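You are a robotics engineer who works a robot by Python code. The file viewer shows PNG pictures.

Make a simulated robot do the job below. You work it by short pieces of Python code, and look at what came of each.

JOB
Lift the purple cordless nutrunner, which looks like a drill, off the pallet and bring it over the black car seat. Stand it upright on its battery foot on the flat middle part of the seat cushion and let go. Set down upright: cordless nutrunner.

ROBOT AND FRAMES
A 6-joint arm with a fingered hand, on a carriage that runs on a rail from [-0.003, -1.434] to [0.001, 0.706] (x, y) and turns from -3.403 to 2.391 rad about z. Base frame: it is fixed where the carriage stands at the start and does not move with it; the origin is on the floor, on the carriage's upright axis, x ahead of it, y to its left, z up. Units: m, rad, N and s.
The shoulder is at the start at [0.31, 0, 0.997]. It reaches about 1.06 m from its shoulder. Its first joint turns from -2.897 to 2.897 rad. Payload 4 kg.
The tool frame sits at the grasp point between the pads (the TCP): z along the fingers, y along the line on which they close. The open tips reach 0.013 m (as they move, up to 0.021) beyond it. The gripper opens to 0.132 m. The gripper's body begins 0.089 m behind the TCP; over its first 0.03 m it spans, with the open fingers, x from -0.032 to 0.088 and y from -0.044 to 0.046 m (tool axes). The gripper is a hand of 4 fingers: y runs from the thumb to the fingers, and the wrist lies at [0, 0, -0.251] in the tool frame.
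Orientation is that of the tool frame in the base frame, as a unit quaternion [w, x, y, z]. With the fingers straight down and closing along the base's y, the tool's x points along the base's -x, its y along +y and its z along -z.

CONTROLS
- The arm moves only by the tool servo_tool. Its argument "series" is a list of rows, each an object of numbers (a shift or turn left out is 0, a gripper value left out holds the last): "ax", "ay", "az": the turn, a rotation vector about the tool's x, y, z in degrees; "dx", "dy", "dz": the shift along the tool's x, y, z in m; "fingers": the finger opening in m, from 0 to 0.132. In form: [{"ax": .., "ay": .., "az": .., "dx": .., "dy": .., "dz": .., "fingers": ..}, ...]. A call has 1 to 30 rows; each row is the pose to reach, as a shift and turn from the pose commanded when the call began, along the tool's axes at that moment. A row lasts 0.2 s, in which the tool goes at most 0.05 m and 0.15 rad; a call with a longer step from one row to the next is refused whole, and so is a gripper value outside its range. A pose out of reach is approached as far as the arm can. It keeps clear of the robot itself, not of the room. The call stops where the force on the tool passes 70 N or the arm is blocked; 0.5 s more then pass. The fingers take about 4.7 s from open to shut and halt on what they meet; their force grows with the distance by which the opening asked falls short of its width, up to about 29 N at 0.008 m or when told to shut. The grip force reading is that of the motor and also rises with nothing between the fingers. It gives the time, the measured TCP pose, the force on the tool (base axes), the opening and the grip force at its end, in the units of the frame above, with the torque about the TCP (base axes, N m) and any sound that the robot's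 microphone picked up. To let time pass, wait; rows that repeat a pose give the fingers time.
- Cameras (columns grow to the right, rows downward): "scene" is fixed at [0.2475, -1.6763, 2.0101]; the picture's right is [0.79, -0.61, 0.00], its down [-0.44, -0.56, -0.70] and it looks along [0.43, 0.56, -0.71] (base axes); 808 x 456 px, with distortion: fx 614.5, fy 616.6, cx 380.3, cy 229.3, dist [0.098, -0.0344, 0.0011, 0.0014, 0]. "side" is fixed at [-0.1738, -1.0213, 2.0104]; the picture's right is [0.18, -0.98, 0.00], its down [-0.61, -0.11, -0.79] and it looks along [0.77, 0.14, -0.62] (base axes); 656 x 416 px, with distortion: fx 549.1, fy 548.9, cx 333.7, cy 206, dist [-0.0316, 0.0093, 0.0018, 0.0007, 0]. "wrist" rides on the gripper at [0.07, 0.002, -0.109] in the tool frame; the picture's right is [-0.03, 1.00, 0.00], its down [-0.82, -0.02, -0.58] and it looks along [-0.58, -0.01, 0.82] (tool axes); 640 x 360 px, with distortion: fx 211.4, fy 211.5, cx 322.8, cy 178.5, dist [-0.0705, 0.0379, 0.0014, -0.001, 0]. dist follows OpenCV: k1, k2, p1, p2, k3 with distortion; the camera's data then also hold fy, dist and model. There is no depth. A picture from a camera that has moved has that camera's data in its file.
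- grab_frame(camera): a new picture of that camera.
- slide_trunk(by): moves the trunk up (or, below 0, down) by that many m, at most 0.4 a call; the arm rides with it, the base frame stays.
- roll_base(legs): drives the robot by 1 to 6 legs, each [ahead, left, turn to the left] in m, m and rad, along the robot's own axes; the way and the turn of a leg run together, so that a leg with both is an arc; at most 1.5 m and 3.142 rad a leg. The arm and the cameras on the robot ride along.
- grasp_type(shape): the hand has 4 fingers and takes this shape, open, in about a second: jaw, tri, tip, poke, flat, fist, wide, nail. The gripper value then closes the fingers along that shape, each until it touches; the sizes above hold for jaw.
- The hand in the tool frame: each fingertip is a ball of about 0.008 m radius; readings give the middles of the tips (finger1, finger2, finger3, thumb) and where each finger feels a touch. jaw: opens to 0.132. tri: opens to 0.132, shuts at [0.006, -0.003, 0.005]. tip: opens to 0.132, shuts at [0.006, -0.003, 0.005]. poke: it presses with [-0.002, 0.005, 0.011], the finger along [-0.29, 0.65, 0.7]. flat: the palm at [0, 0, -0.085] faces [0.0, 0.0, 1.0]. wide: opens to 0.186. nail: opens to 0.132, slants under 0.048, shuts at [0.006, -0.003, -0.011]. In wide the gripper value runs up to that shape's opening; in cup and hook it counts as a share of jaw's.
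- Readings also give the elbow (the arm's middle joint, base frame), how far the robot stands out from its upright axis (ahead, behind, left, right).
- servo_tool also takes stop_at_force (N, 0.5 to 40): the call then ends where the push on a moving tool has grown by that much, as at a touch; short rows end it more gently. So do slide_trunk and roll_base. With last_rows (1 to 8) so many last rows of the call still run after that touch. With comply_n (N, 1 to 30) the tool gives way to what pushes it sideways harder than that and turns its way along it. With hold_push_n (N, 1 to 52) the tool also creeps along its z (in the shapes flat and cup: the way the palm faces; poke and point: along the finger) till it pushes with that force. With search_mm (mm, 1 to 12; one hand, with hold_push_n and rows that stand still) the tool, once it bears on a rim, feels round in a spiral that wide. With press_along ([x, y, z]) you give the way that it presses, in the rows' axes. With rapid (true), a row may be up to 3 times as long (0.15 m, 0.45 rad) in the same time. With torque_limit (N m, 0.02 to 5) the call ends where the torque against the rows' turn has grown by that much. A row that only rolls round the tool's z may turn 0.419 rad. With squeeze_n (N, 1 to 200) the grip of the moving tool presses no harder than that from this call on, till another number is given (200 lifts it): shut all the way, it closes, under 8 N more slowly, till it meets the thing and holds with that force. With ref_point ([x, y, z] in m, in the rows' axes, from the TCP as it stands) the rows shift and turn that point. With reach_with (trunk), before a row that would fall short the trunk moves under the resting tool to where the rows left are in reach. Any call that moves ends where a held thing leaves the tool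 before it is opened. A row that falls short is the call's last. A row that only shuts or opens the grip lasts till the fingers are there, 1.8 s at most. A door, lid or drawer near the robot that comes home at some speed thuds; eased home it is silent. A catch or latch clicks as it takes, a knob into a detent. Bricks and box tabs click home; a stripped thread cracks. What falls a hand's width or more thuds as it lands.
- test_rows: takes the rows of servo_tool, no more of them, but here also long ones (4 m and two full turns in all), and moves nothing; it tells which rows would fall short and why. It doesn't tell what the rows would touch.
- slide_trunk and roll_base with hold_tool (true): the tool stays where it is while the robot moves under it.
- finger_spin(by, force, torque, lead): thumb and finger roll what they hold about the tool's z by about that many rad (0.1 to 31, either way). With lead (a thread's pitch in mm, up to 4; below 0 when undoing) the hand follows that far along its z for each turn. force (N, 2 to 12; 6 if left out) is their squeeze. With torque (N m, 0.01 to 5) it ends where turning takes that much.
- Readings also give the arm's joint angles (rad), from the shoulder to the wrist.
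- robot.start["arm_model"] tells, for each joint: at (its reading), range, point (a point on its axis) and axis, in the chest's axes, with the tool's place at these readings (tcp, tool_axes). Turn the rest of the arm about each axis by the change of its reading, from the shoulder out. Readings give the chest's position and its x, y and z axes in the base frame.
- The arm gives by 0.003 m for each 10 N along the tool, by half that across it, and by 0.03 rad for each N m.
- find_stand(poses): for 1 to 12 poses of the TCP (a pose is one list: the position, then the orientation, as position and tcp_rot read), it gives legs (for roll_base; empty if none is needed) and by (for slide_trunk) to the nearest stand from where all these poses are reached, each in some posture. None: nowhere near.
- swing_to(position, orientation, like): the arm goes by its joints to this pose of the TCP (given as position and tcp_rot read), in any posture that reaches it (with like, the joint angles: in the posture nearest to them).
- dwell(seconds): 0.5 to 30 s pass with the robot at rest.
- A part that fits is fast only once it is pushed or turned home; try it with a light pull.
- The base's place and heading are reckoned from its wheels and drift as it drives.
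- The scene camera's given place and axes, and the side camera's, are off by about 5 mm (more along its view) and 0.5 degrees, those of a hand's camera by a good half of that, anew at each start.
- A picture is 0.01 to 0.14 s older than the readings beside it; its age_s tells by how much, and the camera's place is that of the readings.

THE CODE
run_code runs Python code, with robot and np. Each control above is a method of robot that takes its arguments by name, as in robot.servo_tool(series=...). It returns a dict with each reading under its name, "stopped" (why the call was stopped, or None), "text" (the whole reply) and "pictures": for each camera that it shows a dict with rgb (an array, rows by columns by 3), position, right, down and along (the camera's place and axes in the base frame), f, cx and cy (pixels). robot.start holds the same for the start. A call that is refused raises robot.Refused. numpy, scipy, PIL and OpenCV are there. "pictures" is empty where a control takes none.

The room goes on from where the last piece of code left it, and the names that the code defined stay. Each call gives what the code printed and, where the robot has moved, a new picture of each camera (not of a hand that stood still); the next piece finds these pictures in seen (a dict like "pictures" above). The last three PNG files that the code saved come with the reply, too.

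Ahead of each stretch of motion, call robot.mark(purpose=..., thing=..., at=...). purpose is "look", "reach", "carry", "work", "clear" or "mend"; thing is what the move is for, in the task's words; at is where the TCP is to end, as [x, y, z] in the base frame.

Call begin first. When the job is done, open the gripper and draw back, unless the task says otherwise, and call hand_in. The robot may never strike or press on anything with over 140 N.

Request:
begin()

```text
The code runs in /workdir/runs/start0.
t: 0.0
position: [0.6619, -0.3484, 0.9985]
tcp_rot: [0.0, 0.0, 1.0, 0.0]
contact_force: [-0.4, -0.4, 1.0]
ft_torque: [0.02, 0.0, -0.01]
opening: 0.1319
grasp_force: 0.0
shape: jaw
fingertips: [[0.0175, 0.0739, 0.0049], [-0.018, 0.0751, 0.0053], [-0.0176, -0.0741, 0.0049], [0.018, -0.074, 0.0054]]
joint angles: [0.78, 0.258, 0.0, 1.817, 0.0, 1.065, -2.351]
elbow: [0.4159, -0.1039, 1.3971]
trunk travel left (down, up): [-0.312, 0.316]
robot x, y, heading: [-0.001, -0.0008, 0.002]
stands out: [0.723, 0.3, 0.936, 1.665]
chest position: [0.3105, 0.0006, 0.9976]
chest axes: [[1.0, 0.0, 0.0], [0.0, 1.0, 0.0], [0.0, 0.0, 1.0]]
at 0 s; pictures: scene, wrist, side
```

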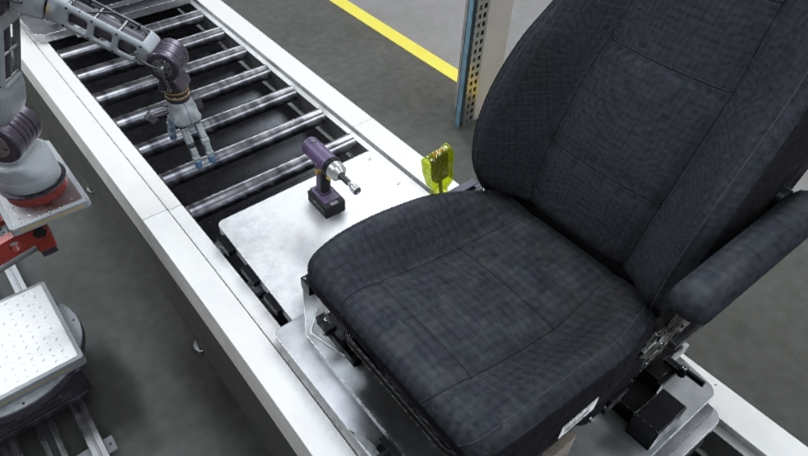

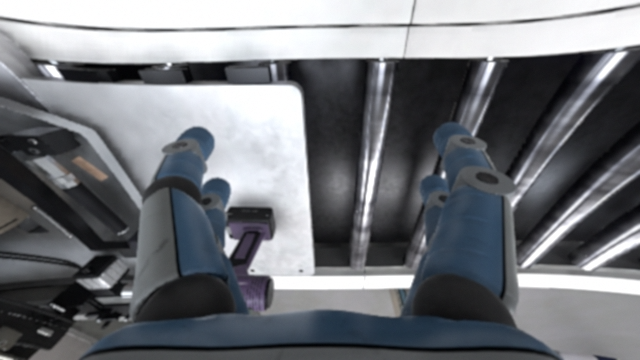

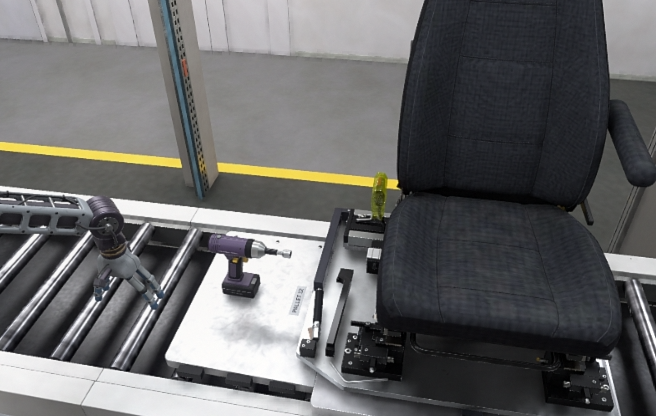

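```python
import numpy as np, cv2
from PIL import Image
S=robot.start
print(S.keys())
for k,p in S['pictures'].items():
    print(k,{a:b for a,b in p.items() if a!='rgb'})
print(S['arm_model'])
P0=S['pictures']
def crop(p,box,s,name):
    im=Image.fromarray(np.asarray(p['rgb']).astype(np.uint8)).crop(box)
    im=im.resize((im.width*s,im.height*s),Image.BICUBIC)
    im.save(name)
crop(P0['scene'],(280,120,400,240),8,'a.png')
crop(P0['side'],(195,210,315,310),8,'b.png')
crop(P0['wrist'],(190,180,330,320),7,'c.png')
```

```text
dict_keys(['stopped', 'text', 't', 'position', 'tcp_rot', 'contact_force', 'ft_torque', 'opening', 'grasp_force', 'shape', 'fingertips', 'joint angles', 'elbow', 'trunk travel left (down, up)', 'robot x, y, heading', 'stands out', 'chest position', 'chest axes', 'pictures', 'arm_model'])
scene {'position': array([ 0.2475, -1.6763,  2.0101]), 'right': array([ 0.7912, -0.6116,  0.    ]), 'down': array([-0.4352, -0.563 , -0.7026]), 'along': array([ 0.4297,  0.5559, -0.7116]), 'f': 614.5, 'cx': 380.3, 'cy': 229.3, 'fy': 616.6, 'dist': array([ 0.098 , -0.0344,  0.0011,  0.0014,  0.    ]), 'model': 'radial', 'age_s': 0.119}
wrist {'position': array([ 0.5918, -0.3471,  1.1066]), 'right': array([2.330e-02, 9.998e-01, 2.000e-04]), 'down': array([ 0.816 , -0.019 ,  0.5778]), 'along': array([ 0.5777, -0.0132, -0.8161]), 'f': 211.4, 'cx': 322.8, 'cy': 178.5, 'fy': 211.5, 'dist': array([-0.0705,  0.0379,  0.0014, -0.001 ,  0.    ]), 'model': 'radial', 'age_s': 0.025}
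side {'position': array([-0.1738, -1.0213,  2.0104]), 'right': array([ 0.1796, -0.9837,  0.    ]), 'down': array([-0.6066, -0.1108, -0.7872]), 'along': array([ 0.7744,  0.1414, -0.6167]), 'f': 549.1, 'cx': 333.7, 'cy': 206.0, 'fy': 548.9, 'dist': array([-0.0316,  0.0093,  0.0018,  0.0007,  0.    ]), 'model': 'radial', 'age_s': 0.095}
{'at': [0.78016, 0.25883, 0.0, 1.81741, -0.00017, 1.06517, -2.35096], 'range': [[-2.86234, 2.86234], [-1.46608, 2.05949], [0.0, 0.0], [0.03491, 2.56563], [-2.86234, 2.86234], [-2.00713, 2.00713], [-3.00197, 3.00197]], 'point': [[0.0, 0.0, -0.1625], [0.0, 0.0, 0.0], [0.0231, -0.0229, 0.123], [0.1047, -0.1036, 0.3996], [0.1933, -0.1913, 0.3764], [0.3523, -0.3486, 0.2526], [0.3523, -0.3486, 0.1826]], 'axis': [[0.0, 0.0, -1.0], [0.7034, 0.7108, 0.0], [0.0, 0.0, 0.0], [0.7034, 0.7108, 0.0], [0.6219, -0.6154, -0.4843], [0.7034, 0.7108, -0.0001], [0.0, -0.0001, -1.0]], 'slides': [False, False, False, False, False, False, False], 'tcp': [0.3523, -0.3486, 0.0012], 'tool_axes': [[-1.0, 0.0, 0.0], [0.0, 1.0, -0.0001], [0.0, -0.0001, -1.0]]}
at 0 s; pictures: a.png, b.png, c.png
```

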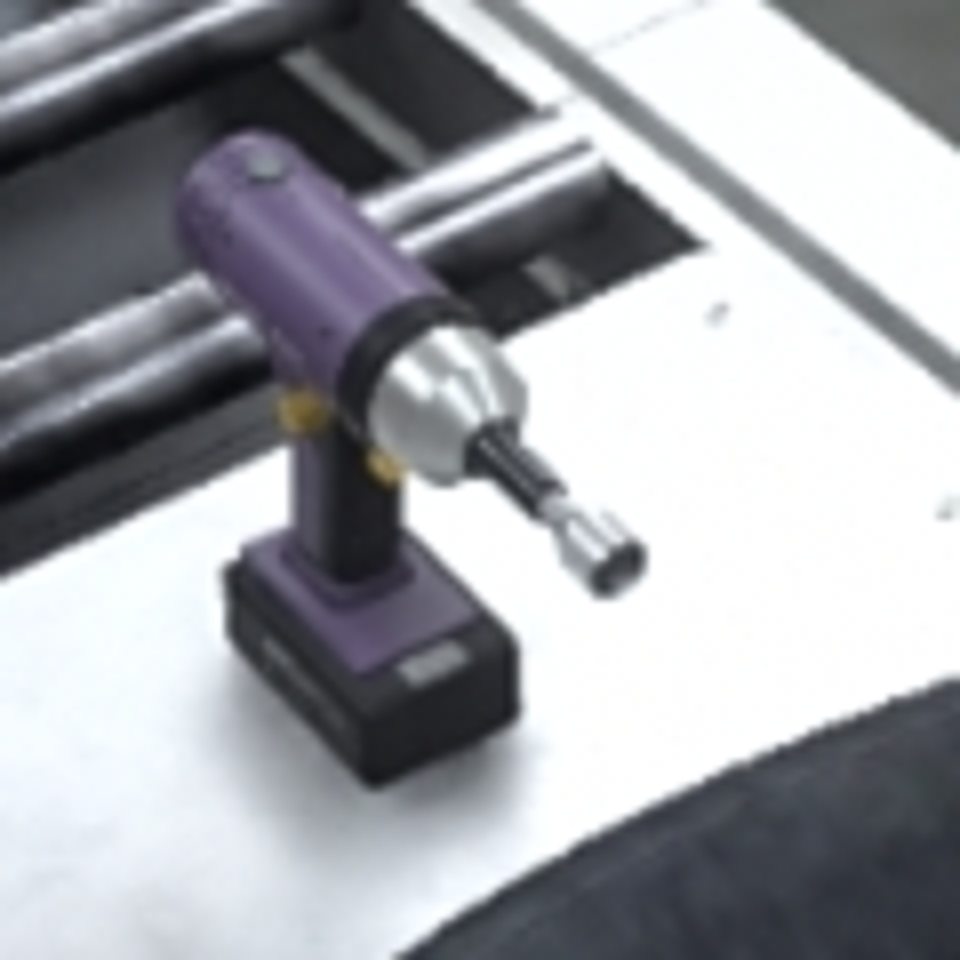

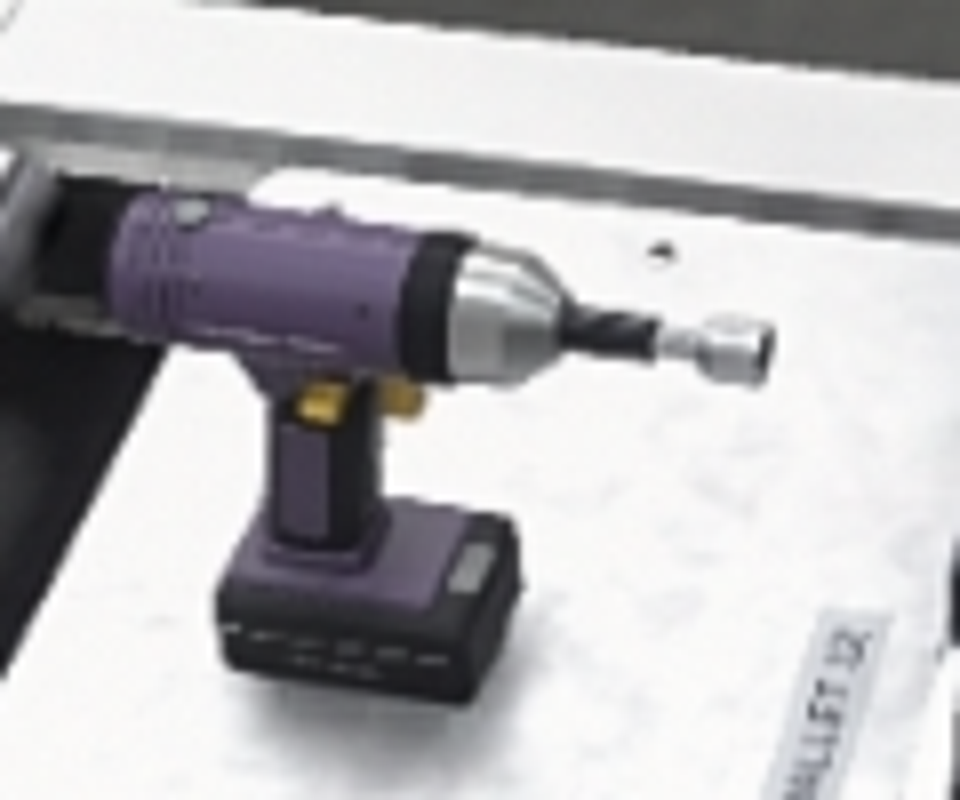

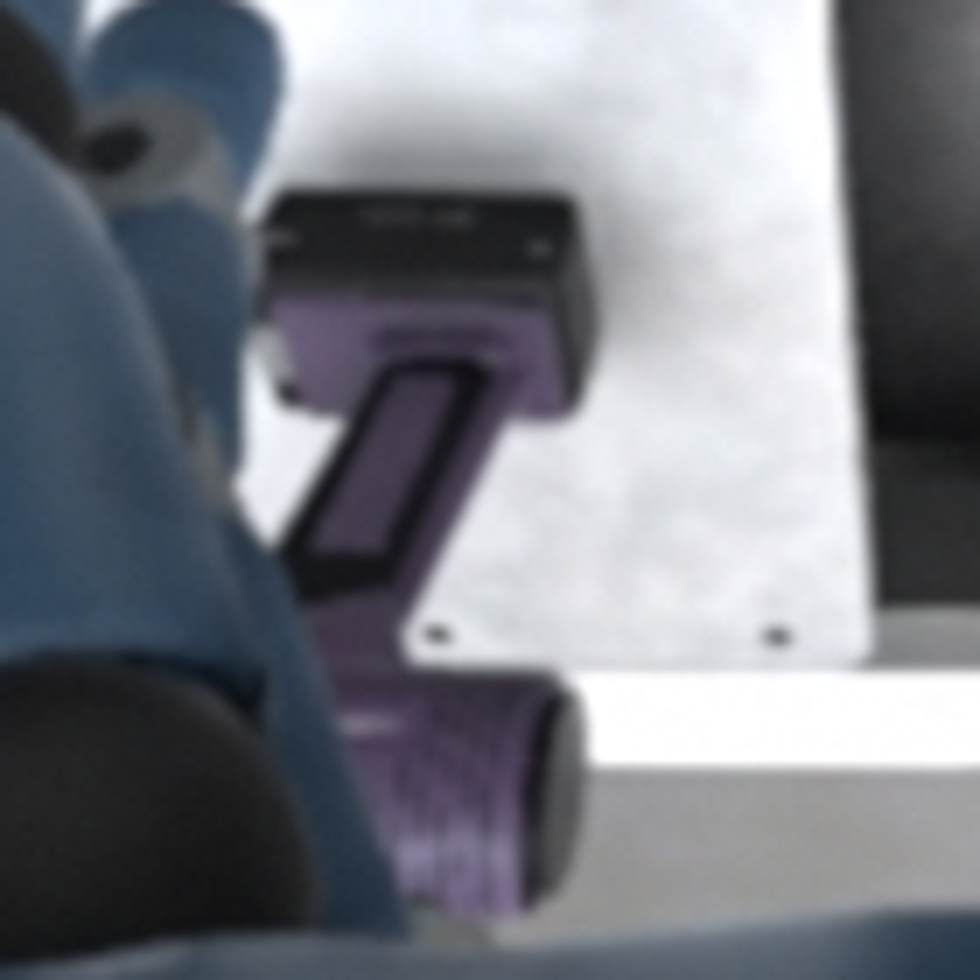

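```python
def K(p): return np.array([[p['f'],0,p['cx']],[0,p['fy'],p['cy']],[0,0,1.]])
def Rm(p): return np.array([p['right'],p['down'],p['along']])
def ray(p,uv):
    n=cv2.undistortPointsIter(np.array([[uv]],float),K(p),np.array(p['dist'],float),None,None,(3,100,1e-9))[0,0]
    d=Rm(p).T@np.array([n[0],n[1],1]); return np.array(p['position']),d/np.linalg.norm(d)
def proj(p,X):
    X=np.atleast_2d(np.array(X,float)); c=(X-np.array(p['position']))@Rm(p).T
    return cv2.projectPoints(c,np.zeros(3),np.zeros(3),K(p),np.array(p['dist'],float))[0][:,0]
def tri(obs):
    A=np.zeros((3,3));b=np.zeros(3)
    for p,uv in obs:
        o,d=ray(p,uv);M=np.eye(3)-np.outer(d,d);A+=M;b+=M@o
    X=np.linalg.solve(A,b)
    return X.round(4),[ (proj(p,X)[0]-np.array(uv)).round(1).tolist() for p,uv in obs]
def onz(p,uv,z):
    o,d=ray(p,uv);return o+d*(z-o[2])/d[2]
def un(x0,y0,s): return lambda X,Y:(x0+(X+.5)/s-.5,y0+(Y+.5)/s-.5)
a=un(280,120,8);b=un(195,210,8);c=un(190,180,7)
sc,si,wr=P0['scene'],P0['side'],P0['wrist']
for n,o in dict(topbtn=[(sc,a(264,166)),(si,b(192,212))],
 tip=[(sc,a(620,570)),(si,b(768,352))],
 sw=[(sc,a(294,413)),(si,b(320,410))],
 trig=[(sc,a(385,465)),(si,b(412,400))],
 led=[(sc,a(432,665)),(si,b(472,567))],
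 footFN=[(sc,a(372,790)),(si,b(468,706))],
 footRN=[(sc,a(228,637)),(si,b(222,665)),(wr,c(575,195))],
 footFF=[(sc,a(520,715)),(si,b(522,585))],
 hole=[(sc,a(717,314)),(si,b(661,251)),(wr,c(435,634))],
 cone=[(sc,a(490,445)),(si,b(565,325))],
 ).items(): print(n,tri(o))
crop(sc,(290,160,690,456),3,'a.png')
crop(si,(360,170,640,380),4,'b.png')
for n in ['a','b']:
    im=np.asarray(Image.open(n+'.png')).astype(float)
    Image.fromarray(np.clip((im-15)*3.2,0,255).astype(np.uint8)).save(n+'.png')
```

```text
topbtn (array([ 0.9339, -0.4827,  0.9736]), [[-0.1, 0.6], [-0.1, -0.6]])
tip (array([ 0.9294, -0.6953,  0.9432]), [[-0.0, 0.1], [-0.0, -0.1]])
sw (array([ 0.9076, -0.5319,  0.9095]), [[-0.2, 0.7], [-0.2, -0.7]])
trig (array([ 0.9261, -0.5603,  0.8987]), [[0.0, -0.1], [0.0, 0.1]])
led (array([ 0.9309, -0.5731,  0.8105]), [[-0.0, 0.1], [-0.0, -0.1]])
footFN (array([ 0.899 , -0.5772,  0.7696]), [[-0.1, 0.3], [-0.1, -0.3]])
footRN (array([ 0.9097, -0.4704,  0.7609]), [[1.0, 0.2], [-1.4, -0.5], [-1.1, -1.0]])
footFF (array([ 0.9625, -0.5798,  0.7713]), [[-0.1, 0.4], [-0.1, -0.4]])
hole (array([ 1.0956, -0.5561,  0.8295]), [[6.4, 13.0], [-14.4, -1.6], [-7.6, 10.2]])
cone (array([ 0.9305, -0.6202,  0.9438]), [[-0.1, 0.4], [-0.1, -0.4]])
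at 0 s; pictures: a.png, b.png
```

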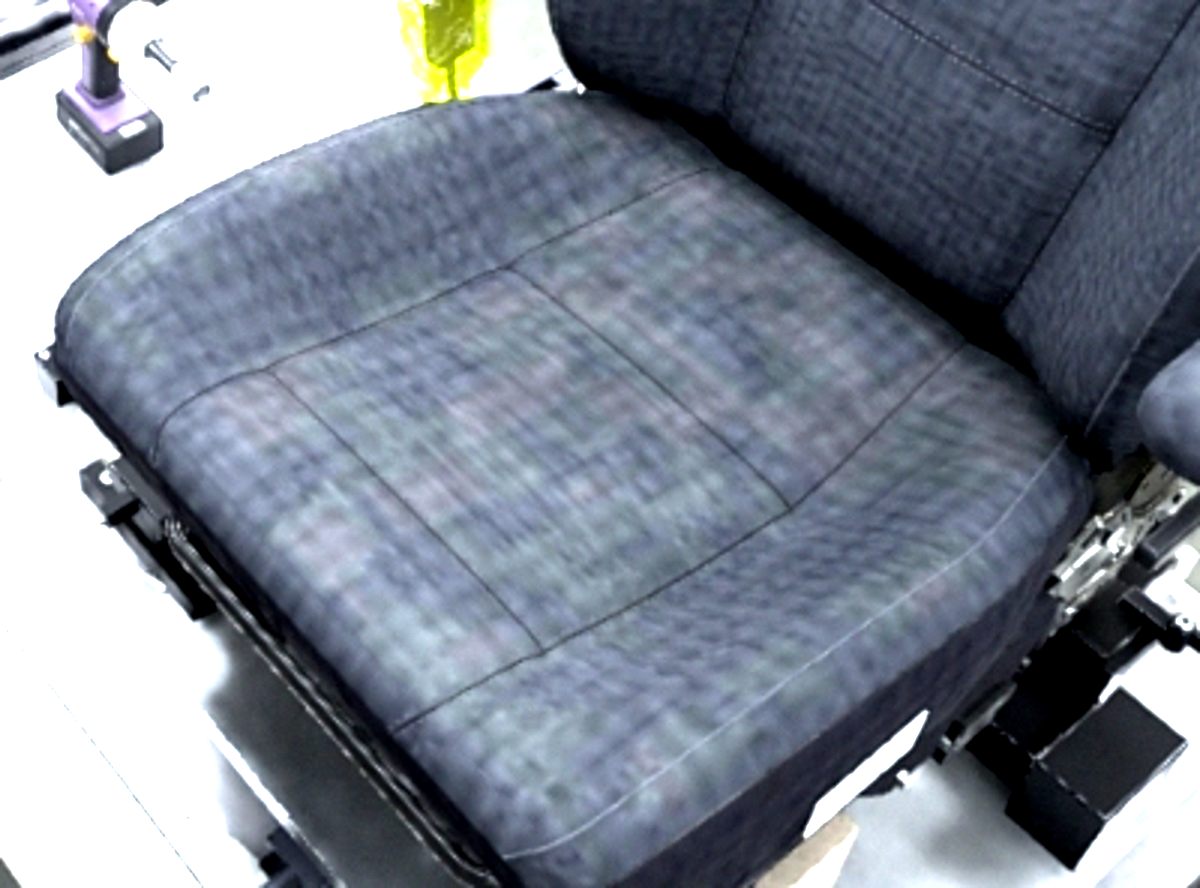

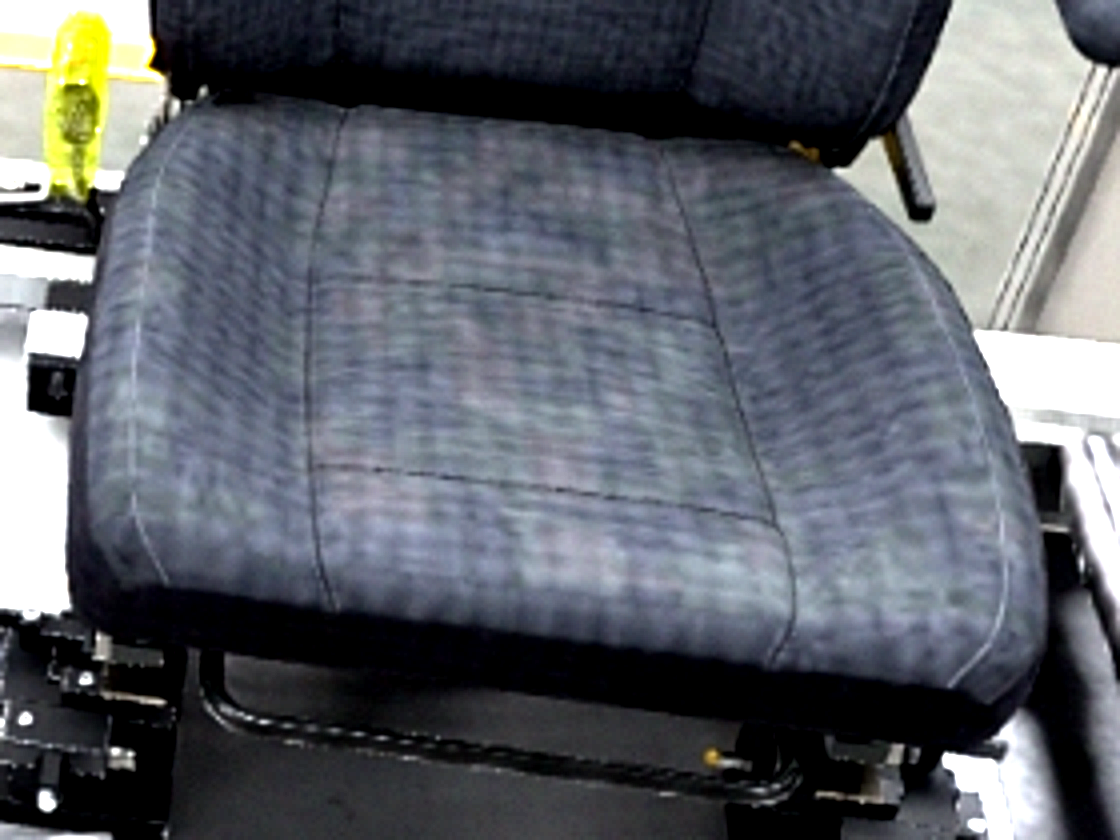

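```python
a2=un(290,160,3);b2=un(360,170,4)
pts={}
for n,o in dict(FL=[(sc,a2(268,369)),(si,b2(311,466))],
 FR=[(sc,a2(543,652)),(si,b2(778,526))],
 ML=[(sc,a2(505,266)),(si,b2(312,281))],
 MR=[(sc,a2(792,508)),(si,b2(717,325))],
 BL=[(sc,a2(712,168)),(si,b2(346,112))],
 BR=[(sc,a2(965,345)),(si,b2(661,143))],
 ).items():
    pts[n]=tri(o)[0];print(n,tri(o))
# seam profiles through epipolar matching
def curve_match(A,B):
    B=np.array(B,float);t=np.linspace(0,len(B)-1,600)
    Bs=np.c_[np.interp(t,range(len(B)),B[:,0]),np.interp(t,range(len(B)),B[:,1])]
    rb=[ray(si,b2(*q)) for q in Bs]
    for q in A:
        o,d=ray(sc,a2(*q))
        e=[abs(np.dot(o2-o,np.cross(d,d2)))/np.linalg.norm(np.cross(d,d2)) for o2,d2 in rb]
        i=int(np.argmin(e));print(q,tri([(sc,a2(*q)),(si,b2(*Bs[i]))]))
curve_match([(165,420),(200,392),(268,369),(350,335),(430,298),(505,266),(580,228),(660,187)],[(337,612),(322,570),(314,520),(311,466),(308,400),(309,340),(312,281),(320,220),(332,160),(346,112)])
curve_match([(400,730),(470,688),(543,652),(620,612),(700,567),(792,508),(850,455),(910,398)],[(770,668),(792,625),(792,575),(778,526),(757,460),(738,390),(717,325),(697,260),(678,200),(661,143)])
print(proj(sc,S['position']),proj(si,S['position']))
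crop(sc,(140,80,240,180),9,'a.png');crop(si,(80,225,180,325),9,'b.png')
from scipy.spatial.transform import Rotation as Ro
def Rq(q): return Ro.from_quat([q[1],q[2],q[3],q[0]]).as_matrix()
def qR(R):
    q=Ro.from_matrix(R).as_quat();return [q[3],q[0],q[1],q[2]]
T=np.array(S['position'])+np.array(S['fingertips'])@Rq(S['tcp_rot']).T
from PIL import ImageDraw
for n,p,o in [('a.png',sc,(140,80)),('b.png',si,(80,225))]:
    im=Image.open(n);d=ImageDraw.Draw(im)
    for u in proj(p,T):
        x,y=(u-o+.5)*9-.5;d.ellipse([x-4,y-4,x+4,y+4],fill='red')
    im.save(n)
```

```text
FL (array([ 0.6942, -1.0947,  1.1274]), [[0.1, -0.3], [0.1, 0.3]])
FR (array([ 0.6908, -1.3421,  1.1304]), [[0.2, -0.7], [0.2, 0.5]])
ML (array([ 0.8996, -1.0934,  1.084 ]), [[0.0, -0.1], [0.0, 0.1]])
MR (array([ 0.9021, -1.3433,  1.0837]), [[0.2, -0.8], [0.2, 0.6]])
BL (array([ 1.0844, -1.1114,  1.0822]), [[0.1, -0.4], [0.1, 0.4]])
BR (array([ 1.0879, -1.3254,  1.0834]), [[0.0, -0.1], [-0.0, 0.1]])
(165, 420) (array([ 0.613 , -1.0999,  1.1446]), [[-0.0, 0.0], [-0.0, 0.0]])
(200, 392) (array([ 0.6417, -1.0957,  1.1448]), [[-0.0, 0.0], [-0.0, 0.0]])
(268, 369) (array([ 0.694 , -1.0947,  1.1267]), [[-0.0, 0.0], [-0.0, 0.0]])
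(350, 335) (array([ 0.762 , -1.0928,  1.109 ]), [[0.0, -0.1], [0.0, 0.1]])
(430, 298) (array([ 0.8316, -1.0923,  1.0965]), [[-0.0, -0.0], [-0.0, 0.0]])
(505, 266) (array([ 0.8996, -1.0934,  1.0839]), [[0.0, -0.0], [-0.0, 0.1]])
(580, 228) (array([ 0.9674, -1.0969,  1.081 ]), [[-0.0, 0.0], [-0.0, 0.0]])
(660, 187) (array([ 1.0382, -1.1043,  1.0841]), [[-0.0, 0.0], [-0.0, 0.0]])
(400, 730) (array([ 0.6008, -1.3288,  1.1258]), [[0.0, -0.0], [-0.0, 0.0]])
(470, 688) (array([ 0.639 , -1.3393,  1.1418]), [[-0.0, 0.0], [-0.0, 0.0]])
(543, 652) (array([ 0.6903, -1.3424,  1.1294]), [[-0.0, 0.0], [-0.0, 0.0]])
(620, 612) (array([ 0.7502, -1.3438,  1.1128]), [[-0.0, 0.0], [-0.0, -0.0]])
(700, 567) (array([ 0.8167, -1.3451,  1.0983]), [[0.0, -0.1], [-0.0, 0.1]])
(792, 508) (array([ 0.9014, -1.3438,  1.0826]), [[-0.0, -0.0], [-0.0, 0.0]])
(850, 455) (array([ 0.9608, -1.3385,  1.0815]), [[-0.0, 0.1], [-0.0, -0.0]])
(910, 398) (array([ 1.026 , -1.3318,  1.0817]), [[0.0, -0.1], [-0.0, 0.1]])
[[196.90182646 146.79197265]] [[129.08124384 292.13909507]]
at 0 s; pictures: a.png, b.png
```

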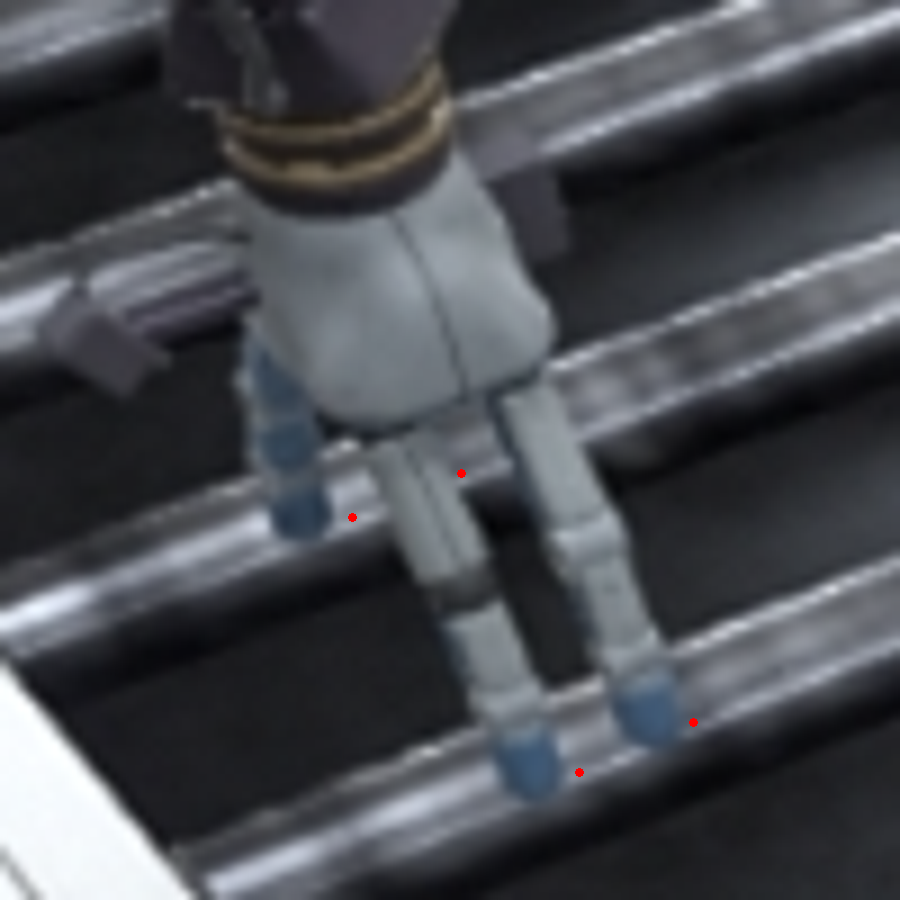

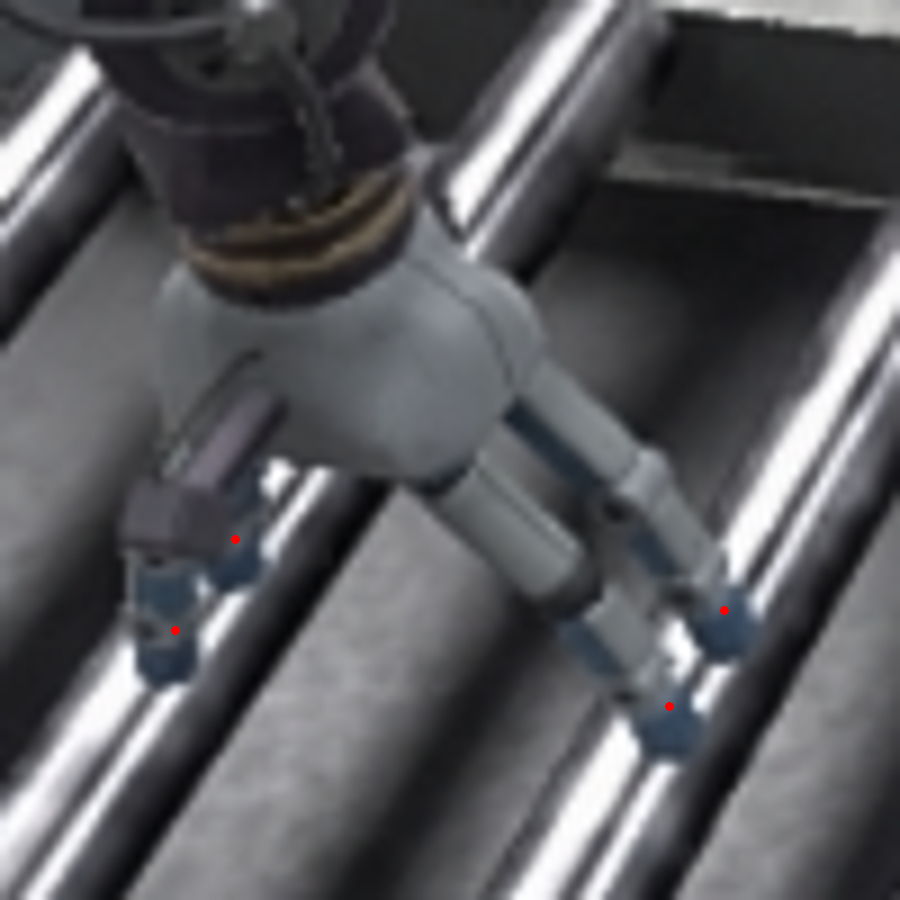

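```python
from scipy.optimize import least_squares
a3=un(140,80,9);b3=un(80,225,9)
known=[('scene',T[0],a3(300,510)),('scene',T[3],a3(529,768)),('scene',T[2],a3(648,714)),
       ('side',T[0],b3(166,657)),('side',T[1],b3(232,561)),('side',T[3],b3(668,731)),('side',T[2],b3(725,631))]
pairs=[(a(264,166),b(192,212)),(a(620,570),b(768,352)),(a(294,413),b(320,410)),(a(432,665),b(472,567)),(a(372,790),b(468,706)),(a(490,445),b(565,325)),
(a2(268,369),b2(311,466)),(a2(543,652),b2(778,526)),(a2(505,266),b2(312,281)),(a2(792,508),b2(717,325))]
def adj(p,v):
    q=dict(p);R=Ro.from_rotvec(v[:3]).as_matrix()
    for k in('right','down','along'):q[k]=R@np.array(p[k])
    q['position']=np.array(p['position'])+v[3:];return q
def tri0(obs):
    A=np.zeros((3,3));bb=np.zeros(3)
    for p,uv in obs:
        o,d=ray(p,uv);M=np.eye(3)-np.outer(d,d);A+=M;bb+=M@o
    return np.linalg.solve(A,bb)
def calib():
    def res(v):
        C={'scene':adj(P0['scene'],v[:6]),'side':adj(P0['side'],v[6:])}
        r=list(v/np.array(([.006]*3+[.005]*3)*2))
        for n,X,u in known:r+=list((proj(C[n],X)[0]-u)/.5)
        for u,w in pairs:
            X=tri0([(C['scene'],u),(C['side'],w)]);r+=list((proj(C['scene'],X)[0]-u)/.5)+list((proj(C['side'],X)[0]-w)/.5)
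        return np.array(r)
    s=least_squares(res,np.zeros(12),diff_step=None,x_scale=.005,jac='3-point');return s
s=calib();V=s.x;print(V.round(4),s.cost)
sc=adj(P0['scene'],V[:6]);si=adj(P0['side'],V[6:])
for u,w in pairs:print(tri([(sc,u),(si,w)]))
print('footRN',tri([(sc,a(228,637)),(si,b(222,665)),(wr,c(575,195))]))
print('btn',tri([(sc,a(264,166)),(si,b(192,212)),(wr,c(450,930))]))
# plane sweep
xs=np.arange(.58,1.12,.002);ys=np.arange(-1.5,-.92,.002)
XX,YY=np.meshgrid(xs,ys,indexing='ij')
base=np.interp(XX,[.6,.64,.69,.76,.9,.96,1.1],[1.14,1.143,1.128,1.11,1.084,1.081,1.083])
def warp(p,Z):
    u=proj(p,np.c_[XX.ravel(),YY.ravel(),Z.ravel()]).reshape(*XX.shape,2).astype(np.float32)
    g=cv2.remap(np.asarray(p['rgb']).astype(np.float32),u[...,0],u[...,1],cv2.INTER_CUBIC)
    return cv2.GaussianBlur(g,(0,0),1.0)-cv2.GaussianBlur(g,(0,0),6)
dz=np.arange(-.03,.09,.002);sco=[]
for d in dz:
    A=warp(sc,base+d);B=warp(si,base+d);G=lambda m:cv2.GaussianBlur(m.sum(2),(0,0),8)
    sco.append(G(A*B)/np.sqrt(G(A*A)*G(B*B)))
sco=np.array(sco);Z=base+dz[sco.argmax(0)];Q=sco.max(0)
np.set_printoptions(linewidth=200,suppress=True)
print('    ',ys[20::20].round(2))
for i in range(20,len(xs),15):print(round(xs[i],2),Z[i,20::20].round(3),Q[i,140].round(2))
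```

```text
[-0.0042 -0.0048 -0.0032  0.0027  0.0003 -0.0012  0.0031 -0.0009 -0.0044
  0.0017  0.0014  0.0004] 4.507457920085585
(array([ 0.9536, -0.476 ,  0.9611]), [[-0.0, 0.1], [-0.0, -0.0]])
(array([ 0.9479, -0.6914,  0.9307]), [[0.0, -0.2], [0.0, 0.2]])
(array([ 0.9275, -0.5253,  0.8954]), [[-0.1, 0.3], [-0.1, -0.2]])
(array([ 0.952 , -0.5665,  0.7942]), [[0.1, -0.3], [0.1, 0.3]])
(array([ 0.9202, -0.5701,  0.752 ]), [[0.0, -0.0], [0.0, 0.1]])
(array([ 0.9495, -0.6152,  0.9311]), [[-0.0, 0.0], [-0.0, -0.0]])
(array([ 0.7064, -1.0951,  1.1186]), [[0.0, -0.1], [0.0, 0.1]])
(array([ 0.7018, -1.3446,  1.1219]), [[-0.0, 0.0], [-0.0, 0.0]])
(array([ 0.9138, -1.0945,  1.0754]), [[-0.0, 0.1], [-0.1, -0.1]])
(array([ 0.9154, -1.3467,  1.0751]), [[0.0, -0.1], [-0.0, 0.1]])
footRN (array([ 0.922 , -0.4709,  0.7533]), [[-0.2, 0.2], [0.1, 0.3], [0.2, 0.7]])
btn (array([ 0.9592, -0.4702,  0.9564]), [[0.6, -0.4], [-1.1, -0.3], [-1.4, -1.6]])
     [-1.46 -1.42 -1.38 -1.34 -1.3  -1.26 -1.22 -1.18 -1.14 -1.1  -1.06 -1.02 -0.98 -0.94]
0.62 [1.23  1.148 1.114 1.112 1.114 1.112 1.146 1.118 1.116 1.112 1.112 1.112 1.188 1.116] 0.61
0.65 [1.124 1.15  1.144 1.138 1.142 1.144 1.144 1.144 1.142 1.138 1.144 1.2   1.126 1.132] 0.88
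0.68 [1.153 1.161 1.143 1.131 1.135 1.135 1.137 1.135 1.135 1.131 1.109 1.189 1.131 1.129] 0.93
0.71 [1.155 1.159 1.123 1.121 1.127 1.127 1.127 1.127 1.127 1.123 1.099 1.211 1.125 1.117] 0.93
0.74 [1.149 1.159 1.183 1.113 1.119 1.121 1.121 1.121 1.119 1.113 1.091 1.203 1.111 1.107] 0.95
0.77 [1.188 1.154 1.116 1.106 1.11  1.112 1.114 1.112 1.11  1.106 1.084 1.196 1.14  1.1  ] 0.94
0.8 [1.125 1.137 1.141 1.099 1.105 1.107 1.107 1.107 1.105 1.097 1.117 1.181 1.133 1.079] 0.95
0.83 [1.121 1.093 1.135 1.091 1.097 1.099 1.101 1.099 1.097 1.091 1.107 1.173 1.133 1.075] 0.95
0.86 [1.175 1.149 1.129 1.087 1.091 1.093 1.095 1.095 1.091 1.085 1.141 1.167 1.071 1.067] 0.95
0.89 [1.166 1.144 1.08  1.08  1.086 1.088 1.09  1.09  1.086 1.082 1.058 1.174 1.108 1.066] 0.89
0.92 [1.115 1.117 1.127 1.077 1.083 1.085 1.085 1.085 1.083 1.079 1.093 1.077 1.123 1.061] 0.92
0.95 [1.051 1.08  1.078 1.078 1.084 1.086 1.086 1.086 1.082 1.078 1.09  1.114 1.12  1.122] 0.97
0.98 [1.127 1.151 1.091 1.077 1.083 1.085 1.085 1.083 1.081 1.077 1.087 1.111 1.113 1.155] 0.97
1.01 [1.124 1.09  1.09  1.08  1.082 1.084 1.084 1.084 1.082 1.078 1.092 1.074 1.112 1.17 ] 0.97
1.04 [1.078 1.084 1.09  1.08  1.082 1.084 1.084 1.084 1.082 1.078 1.092 1.088 1.09  1.082] 0.97
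1.07 [1.073 1.121 1.085 1.081 1.083 1.083 1.083 1.083 1.081 1.079 1.111 1.085 1.115 1.075] 0.83
1.1 [1.073 1.053 1.105 1.075 1.075 1.077 1.075 1.075 1.075 1.073 1.105 1.057 1.055 1.063] 0.88
at 0 s; pictures: none, as the robot has not moved
```

```python
robot.mark(purpose="reach",thing="cordless nutrunner",at=[0.662,-0.648,0.9985])
r=robot.roll_base(legs=[[0,-0.30,0]])
print(r['text'])
```

```text
t: 2.1
position: [0.661, -0.6486, 0.9979]
tcp_rot: [0.0, 0.0, 1.0, 0.0]
contact_force: [-1.1, 0.6, 0.7]
ft_torque: [-0.01, 0.02, 0.02]
opening: 0.1319
grasp_force: 0.0
shape: jaw
fingertips: [[0.0175, 0.0739, 0.0049], [-0.018, 0.0751, 0.0053], [-0.0176, -0.0741, 0.0049], [0.018, -0.074, 0.0054]]
joint angles: [0.78, 0.258, 0.0, 1.817, 0.0, 1.065, -2.351]
elbow: [0.4152, -0.4041, 1.3965]
trunk travel left (down, up): [-0.312, 0.316]
robot x, y, heading: [-0.0025, -0.3005, 0.0]
stands out: [0.723, 0.3, 1.235, 1.365]
chest position: [0.3088, -0.2987, 0.9969]
chest axes: [[1.0, -0.0001, 0.0], [0.0001, 1.0, 0.0], [0.0, 0.0, 1.0]]
at 2 s; pictures: scene, wrist, side
```

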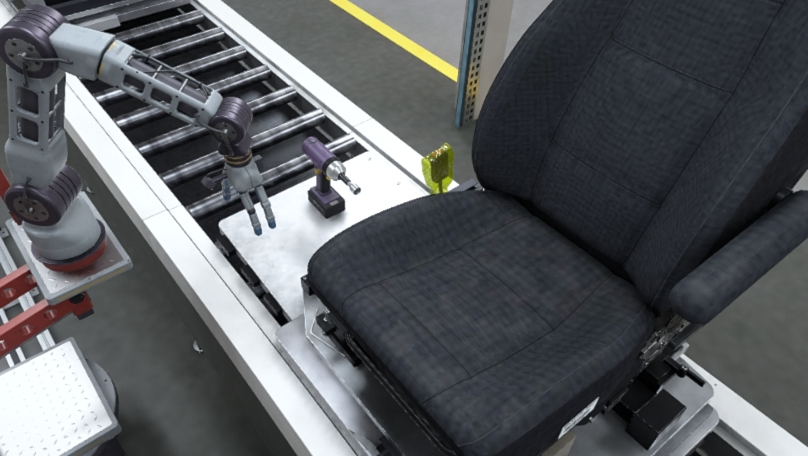

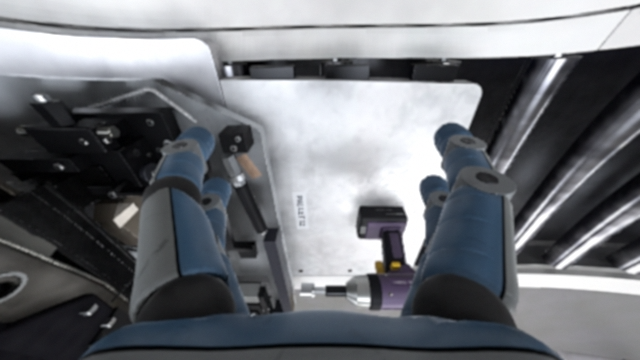

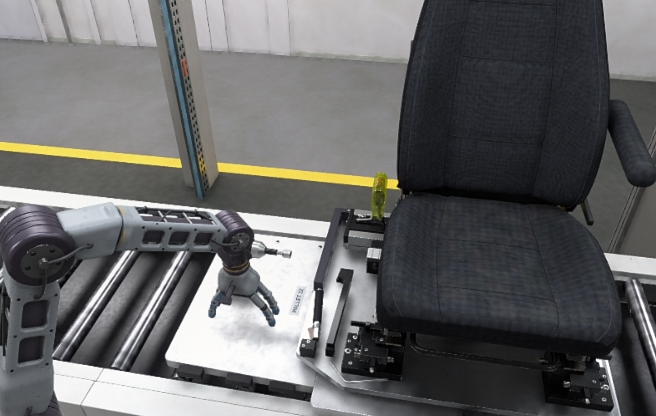

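```python
P1=dict(seen);r1=r
w1=P1['wrist']
crop(w1,(290,190,430,325),8,'c.png')
T1=np.array(r['position'])+np.array(r['fingertips'])@Rq(r['tcp_rot']).T
def dots(n,p,o,s,X,col='red'):
    im=Image.open(n);d=ImageDraw.Draw(im)
    for u in proj(p,X):
        x,y=(u-np.array(o)+.5)*s-.5;d.ellipse([x-3,y-3,x+3,y+3],fill=col)
    im.save(n)
dots('c.png',w1,(290,190),8,[tri0([(sc,u),(si,w)]) for u,w in pairs[:6]])
crop(P1['scene'],(200,150,300,250),9,'a.png');crop(P1['side'],(195,245,295,345),9,'b.png')
dots('a.png',sc,(200,150),9,T1);dots('b.png',si,(195,245),9,T1)
```

```text
at 2 s; pictures: c.png, a.png, b.png
```

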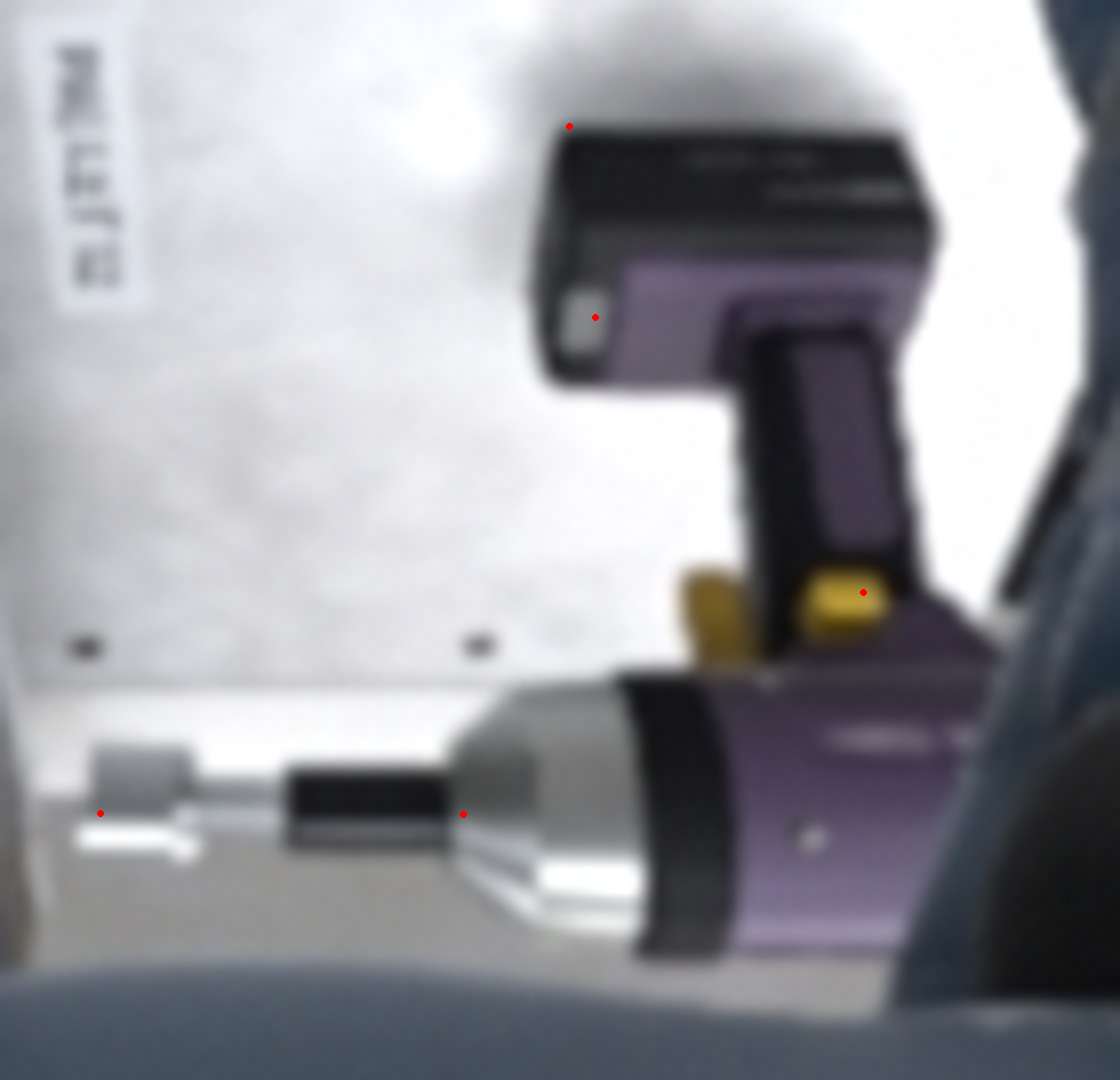

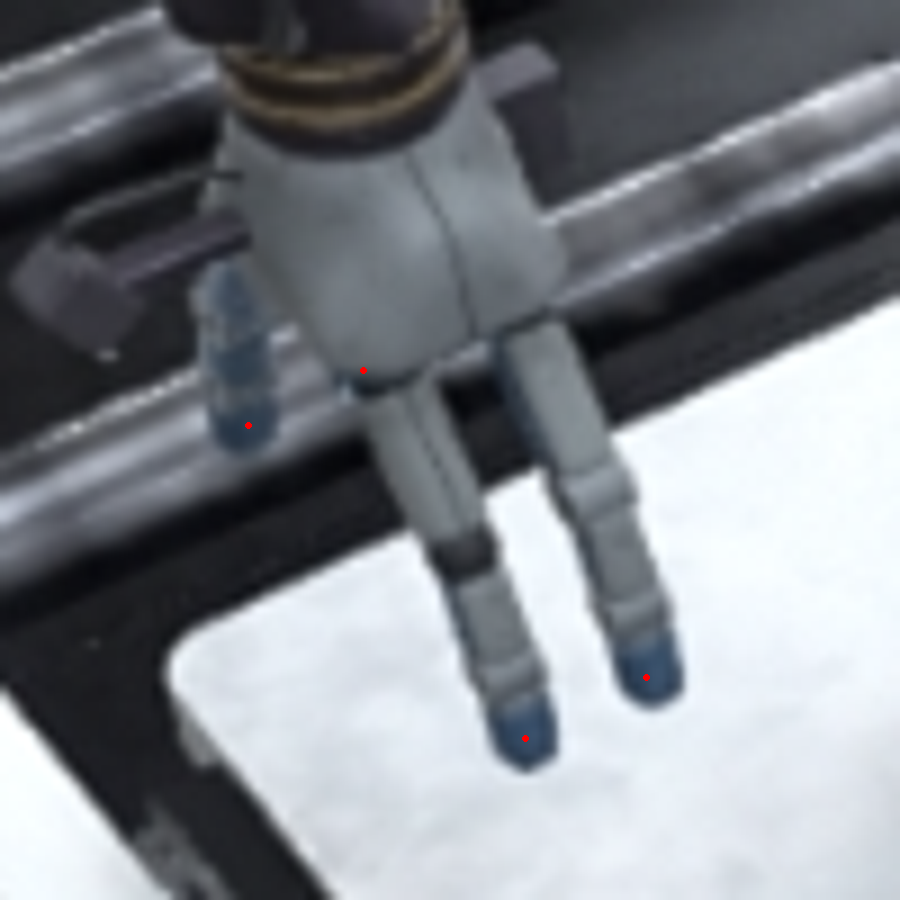

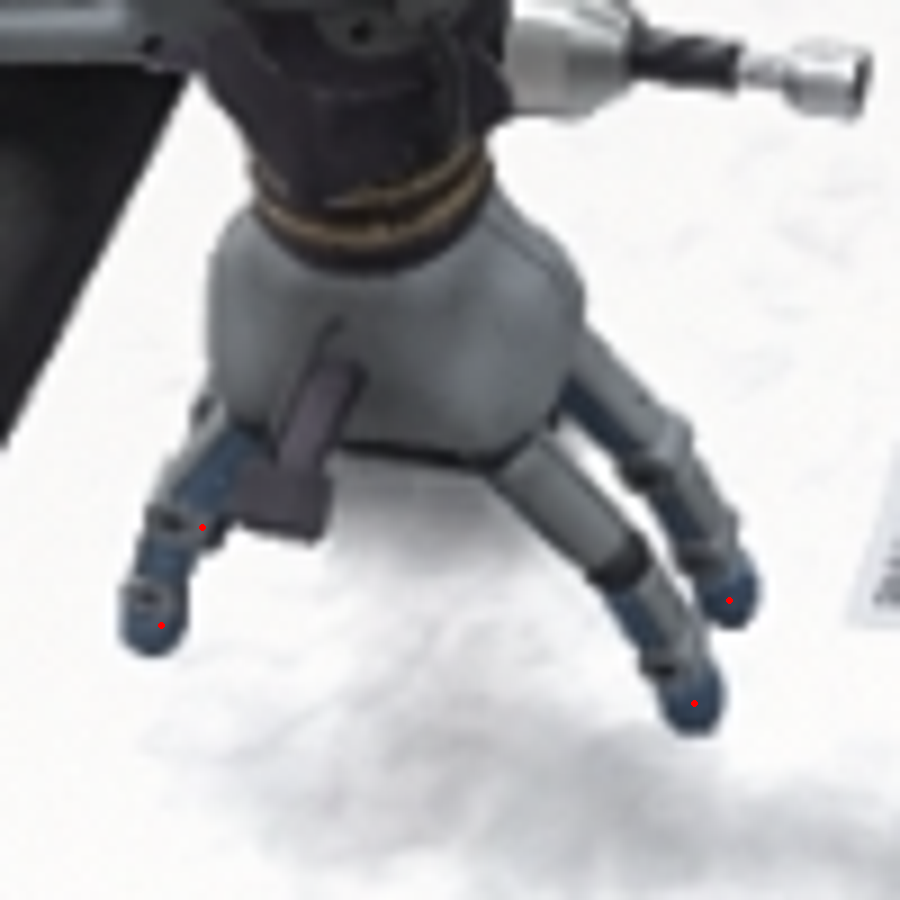

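```python
c1=un(290,190,8)
def onx(p,uv,x):
    o,d=ray(p,uv);return o+d*(x-o[0])/d[0]
for q in [(800,668),(800,957),(730,830),(640,830)]:print(q,onx(w1,c1(*q),.951).round(4))
cur=dict(p=np.array(r['position']),R=Rq(r['tcp_rot']))
def rows_for(poses,fing=None):
    rows=[]
    for i,(p,R) in enumerate(poses):
        d=cur['R'].T@(np.array(p)-cur['p']);v=np.degrees(Ro.from_matrix(cur['R'].T@R).as_rotvec())
        row=dict(dx=d[0],dy=d[1],dz=d[2],ax=v[0],ay=v[1],az=v[2])
        if fing is not None:row['fingers']=fing[i] if hasattr(fing,'__len__') else fing
        rows.append({k:float(x) for k,x in row.items()})
    return rows
def ease(n):
    t=np.arange(1,n+1)/n;return 3*t**2-2*t**3
def bez(P,s):
    P=[np.array(x,float) for x in P]
    while len(P)>1:P=[(1-s)*u+s*v for u,v in zip(P,P[1:])]
    return P[0]
def slerp(R0,R1,s):return R0@Ro.from_rotvec(s*Ro.from_matrix(R0.T@R1).as_rotvec()).as_matrix()
def go(poses,fing=None,**kw):
    r=robot.servo_tool(series=rows_for(poses,fing),**kw)
    if r['stopped']:cur.update(p=np.array(r['position']),R=Rq(r['tcp_rot']))
    else:cur.update(p=np.array(poses[-1][0]),R=poses[-1][1])
    print(r['text']);return r
Rg=Ro.from_euler('z',-1.3,degrees=True).as_matrix()@np.array([[0,1,0],[1,0,0],[0,0,-1.]])
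H=np.array([.952,-.532,1.0])
poses=[(bez([cur['p'],[.78,-.60,1.04],H+[0,0,.06],H],s),slerp(cur['R'],Rg,s)) for s in ease(18)]
fing=list(np.linspace(.132,.10,19)[1:])
t=robot.test_rows(series=rows_for(poses+[(H-[0,0,.072],Rg)]));print(t['text'])
```

```text
(800, 668) [ 0.951  -0.5363  0.8992]
(800, 957) [ 0.951  -0.5513  0.9601]
(730, 830) [ 0.951  -0.5598  0.9349]
(640, 830) [ 0.951  -0.5785  0.9345]
every row is in reach
fingertips at the last pose, as now bent (base frame): [[1.027, -0.515, 0.924], [1.026, -0.551, 0.924], [0.878, -0.548, 0.924], [0.879, -0.512, 0.924]]
at 2 s; pictures: scene, wrist, side
```

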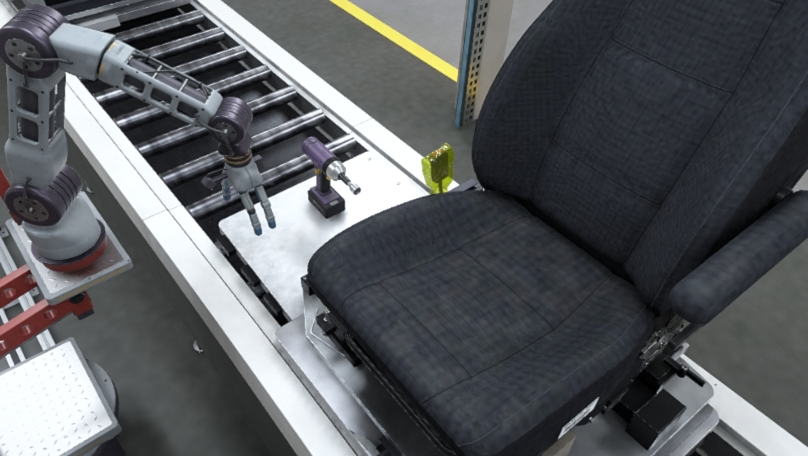

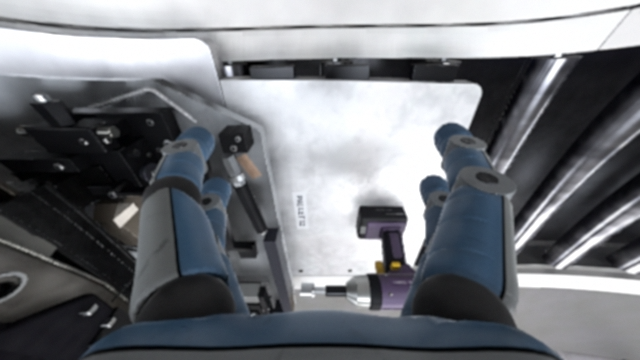

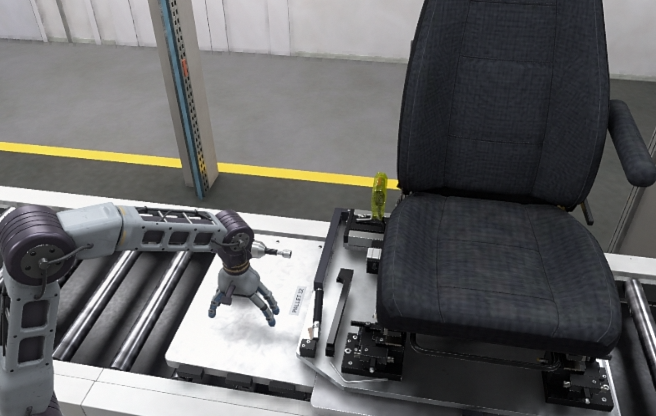

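```python
robot.mark(purpose="reach",thing="cordless nutrunner",at=[.952,-.532,.928])
r=go(poses,fing)
```

```text
t: 6.1
position: [0.9522, -0.5327, 1.0011]
tcp_rot: [0.0, 0.716, 0.698, 0.0]
contact_force: [0.8, 1.1, -0.2]
ft_torque: [0.0, -0.01, -0.04]
opening: 0.099
grasp_force: 0.1
shape: jaw
fingertips: [[0.0177, 0.0573, 0.0063], [-0.0181, 0.0582, 0.0055], [-0.0178, -0.0579, 0.0064], [0.0179, -0.0583, 0.0062]]
joint angles: [0.346, 0.714, 0.0, 1.066, 0.0, 1.361, -0.321]
elbow: [0.5972, -0.4064, 1.2938]
joints allow a turn about the tool's z of: [3.316, -2.618]
trunk travel left (down, up): [-0.312, 0.316]
robot x, y, heading: [-0.0044, -0.2974, 0.001]
stands out: [1.028, 0.3, 1.236, 1.365]
chest position: [0.3087, -0.2998, 0.9968]
chest axes: [[1.0, -0.0001, 0.0], [0.0001, 1.0, 0.0], [0.0, 0.0, 1.0]]
at 6 s; pictures: scene, wrist, side
```

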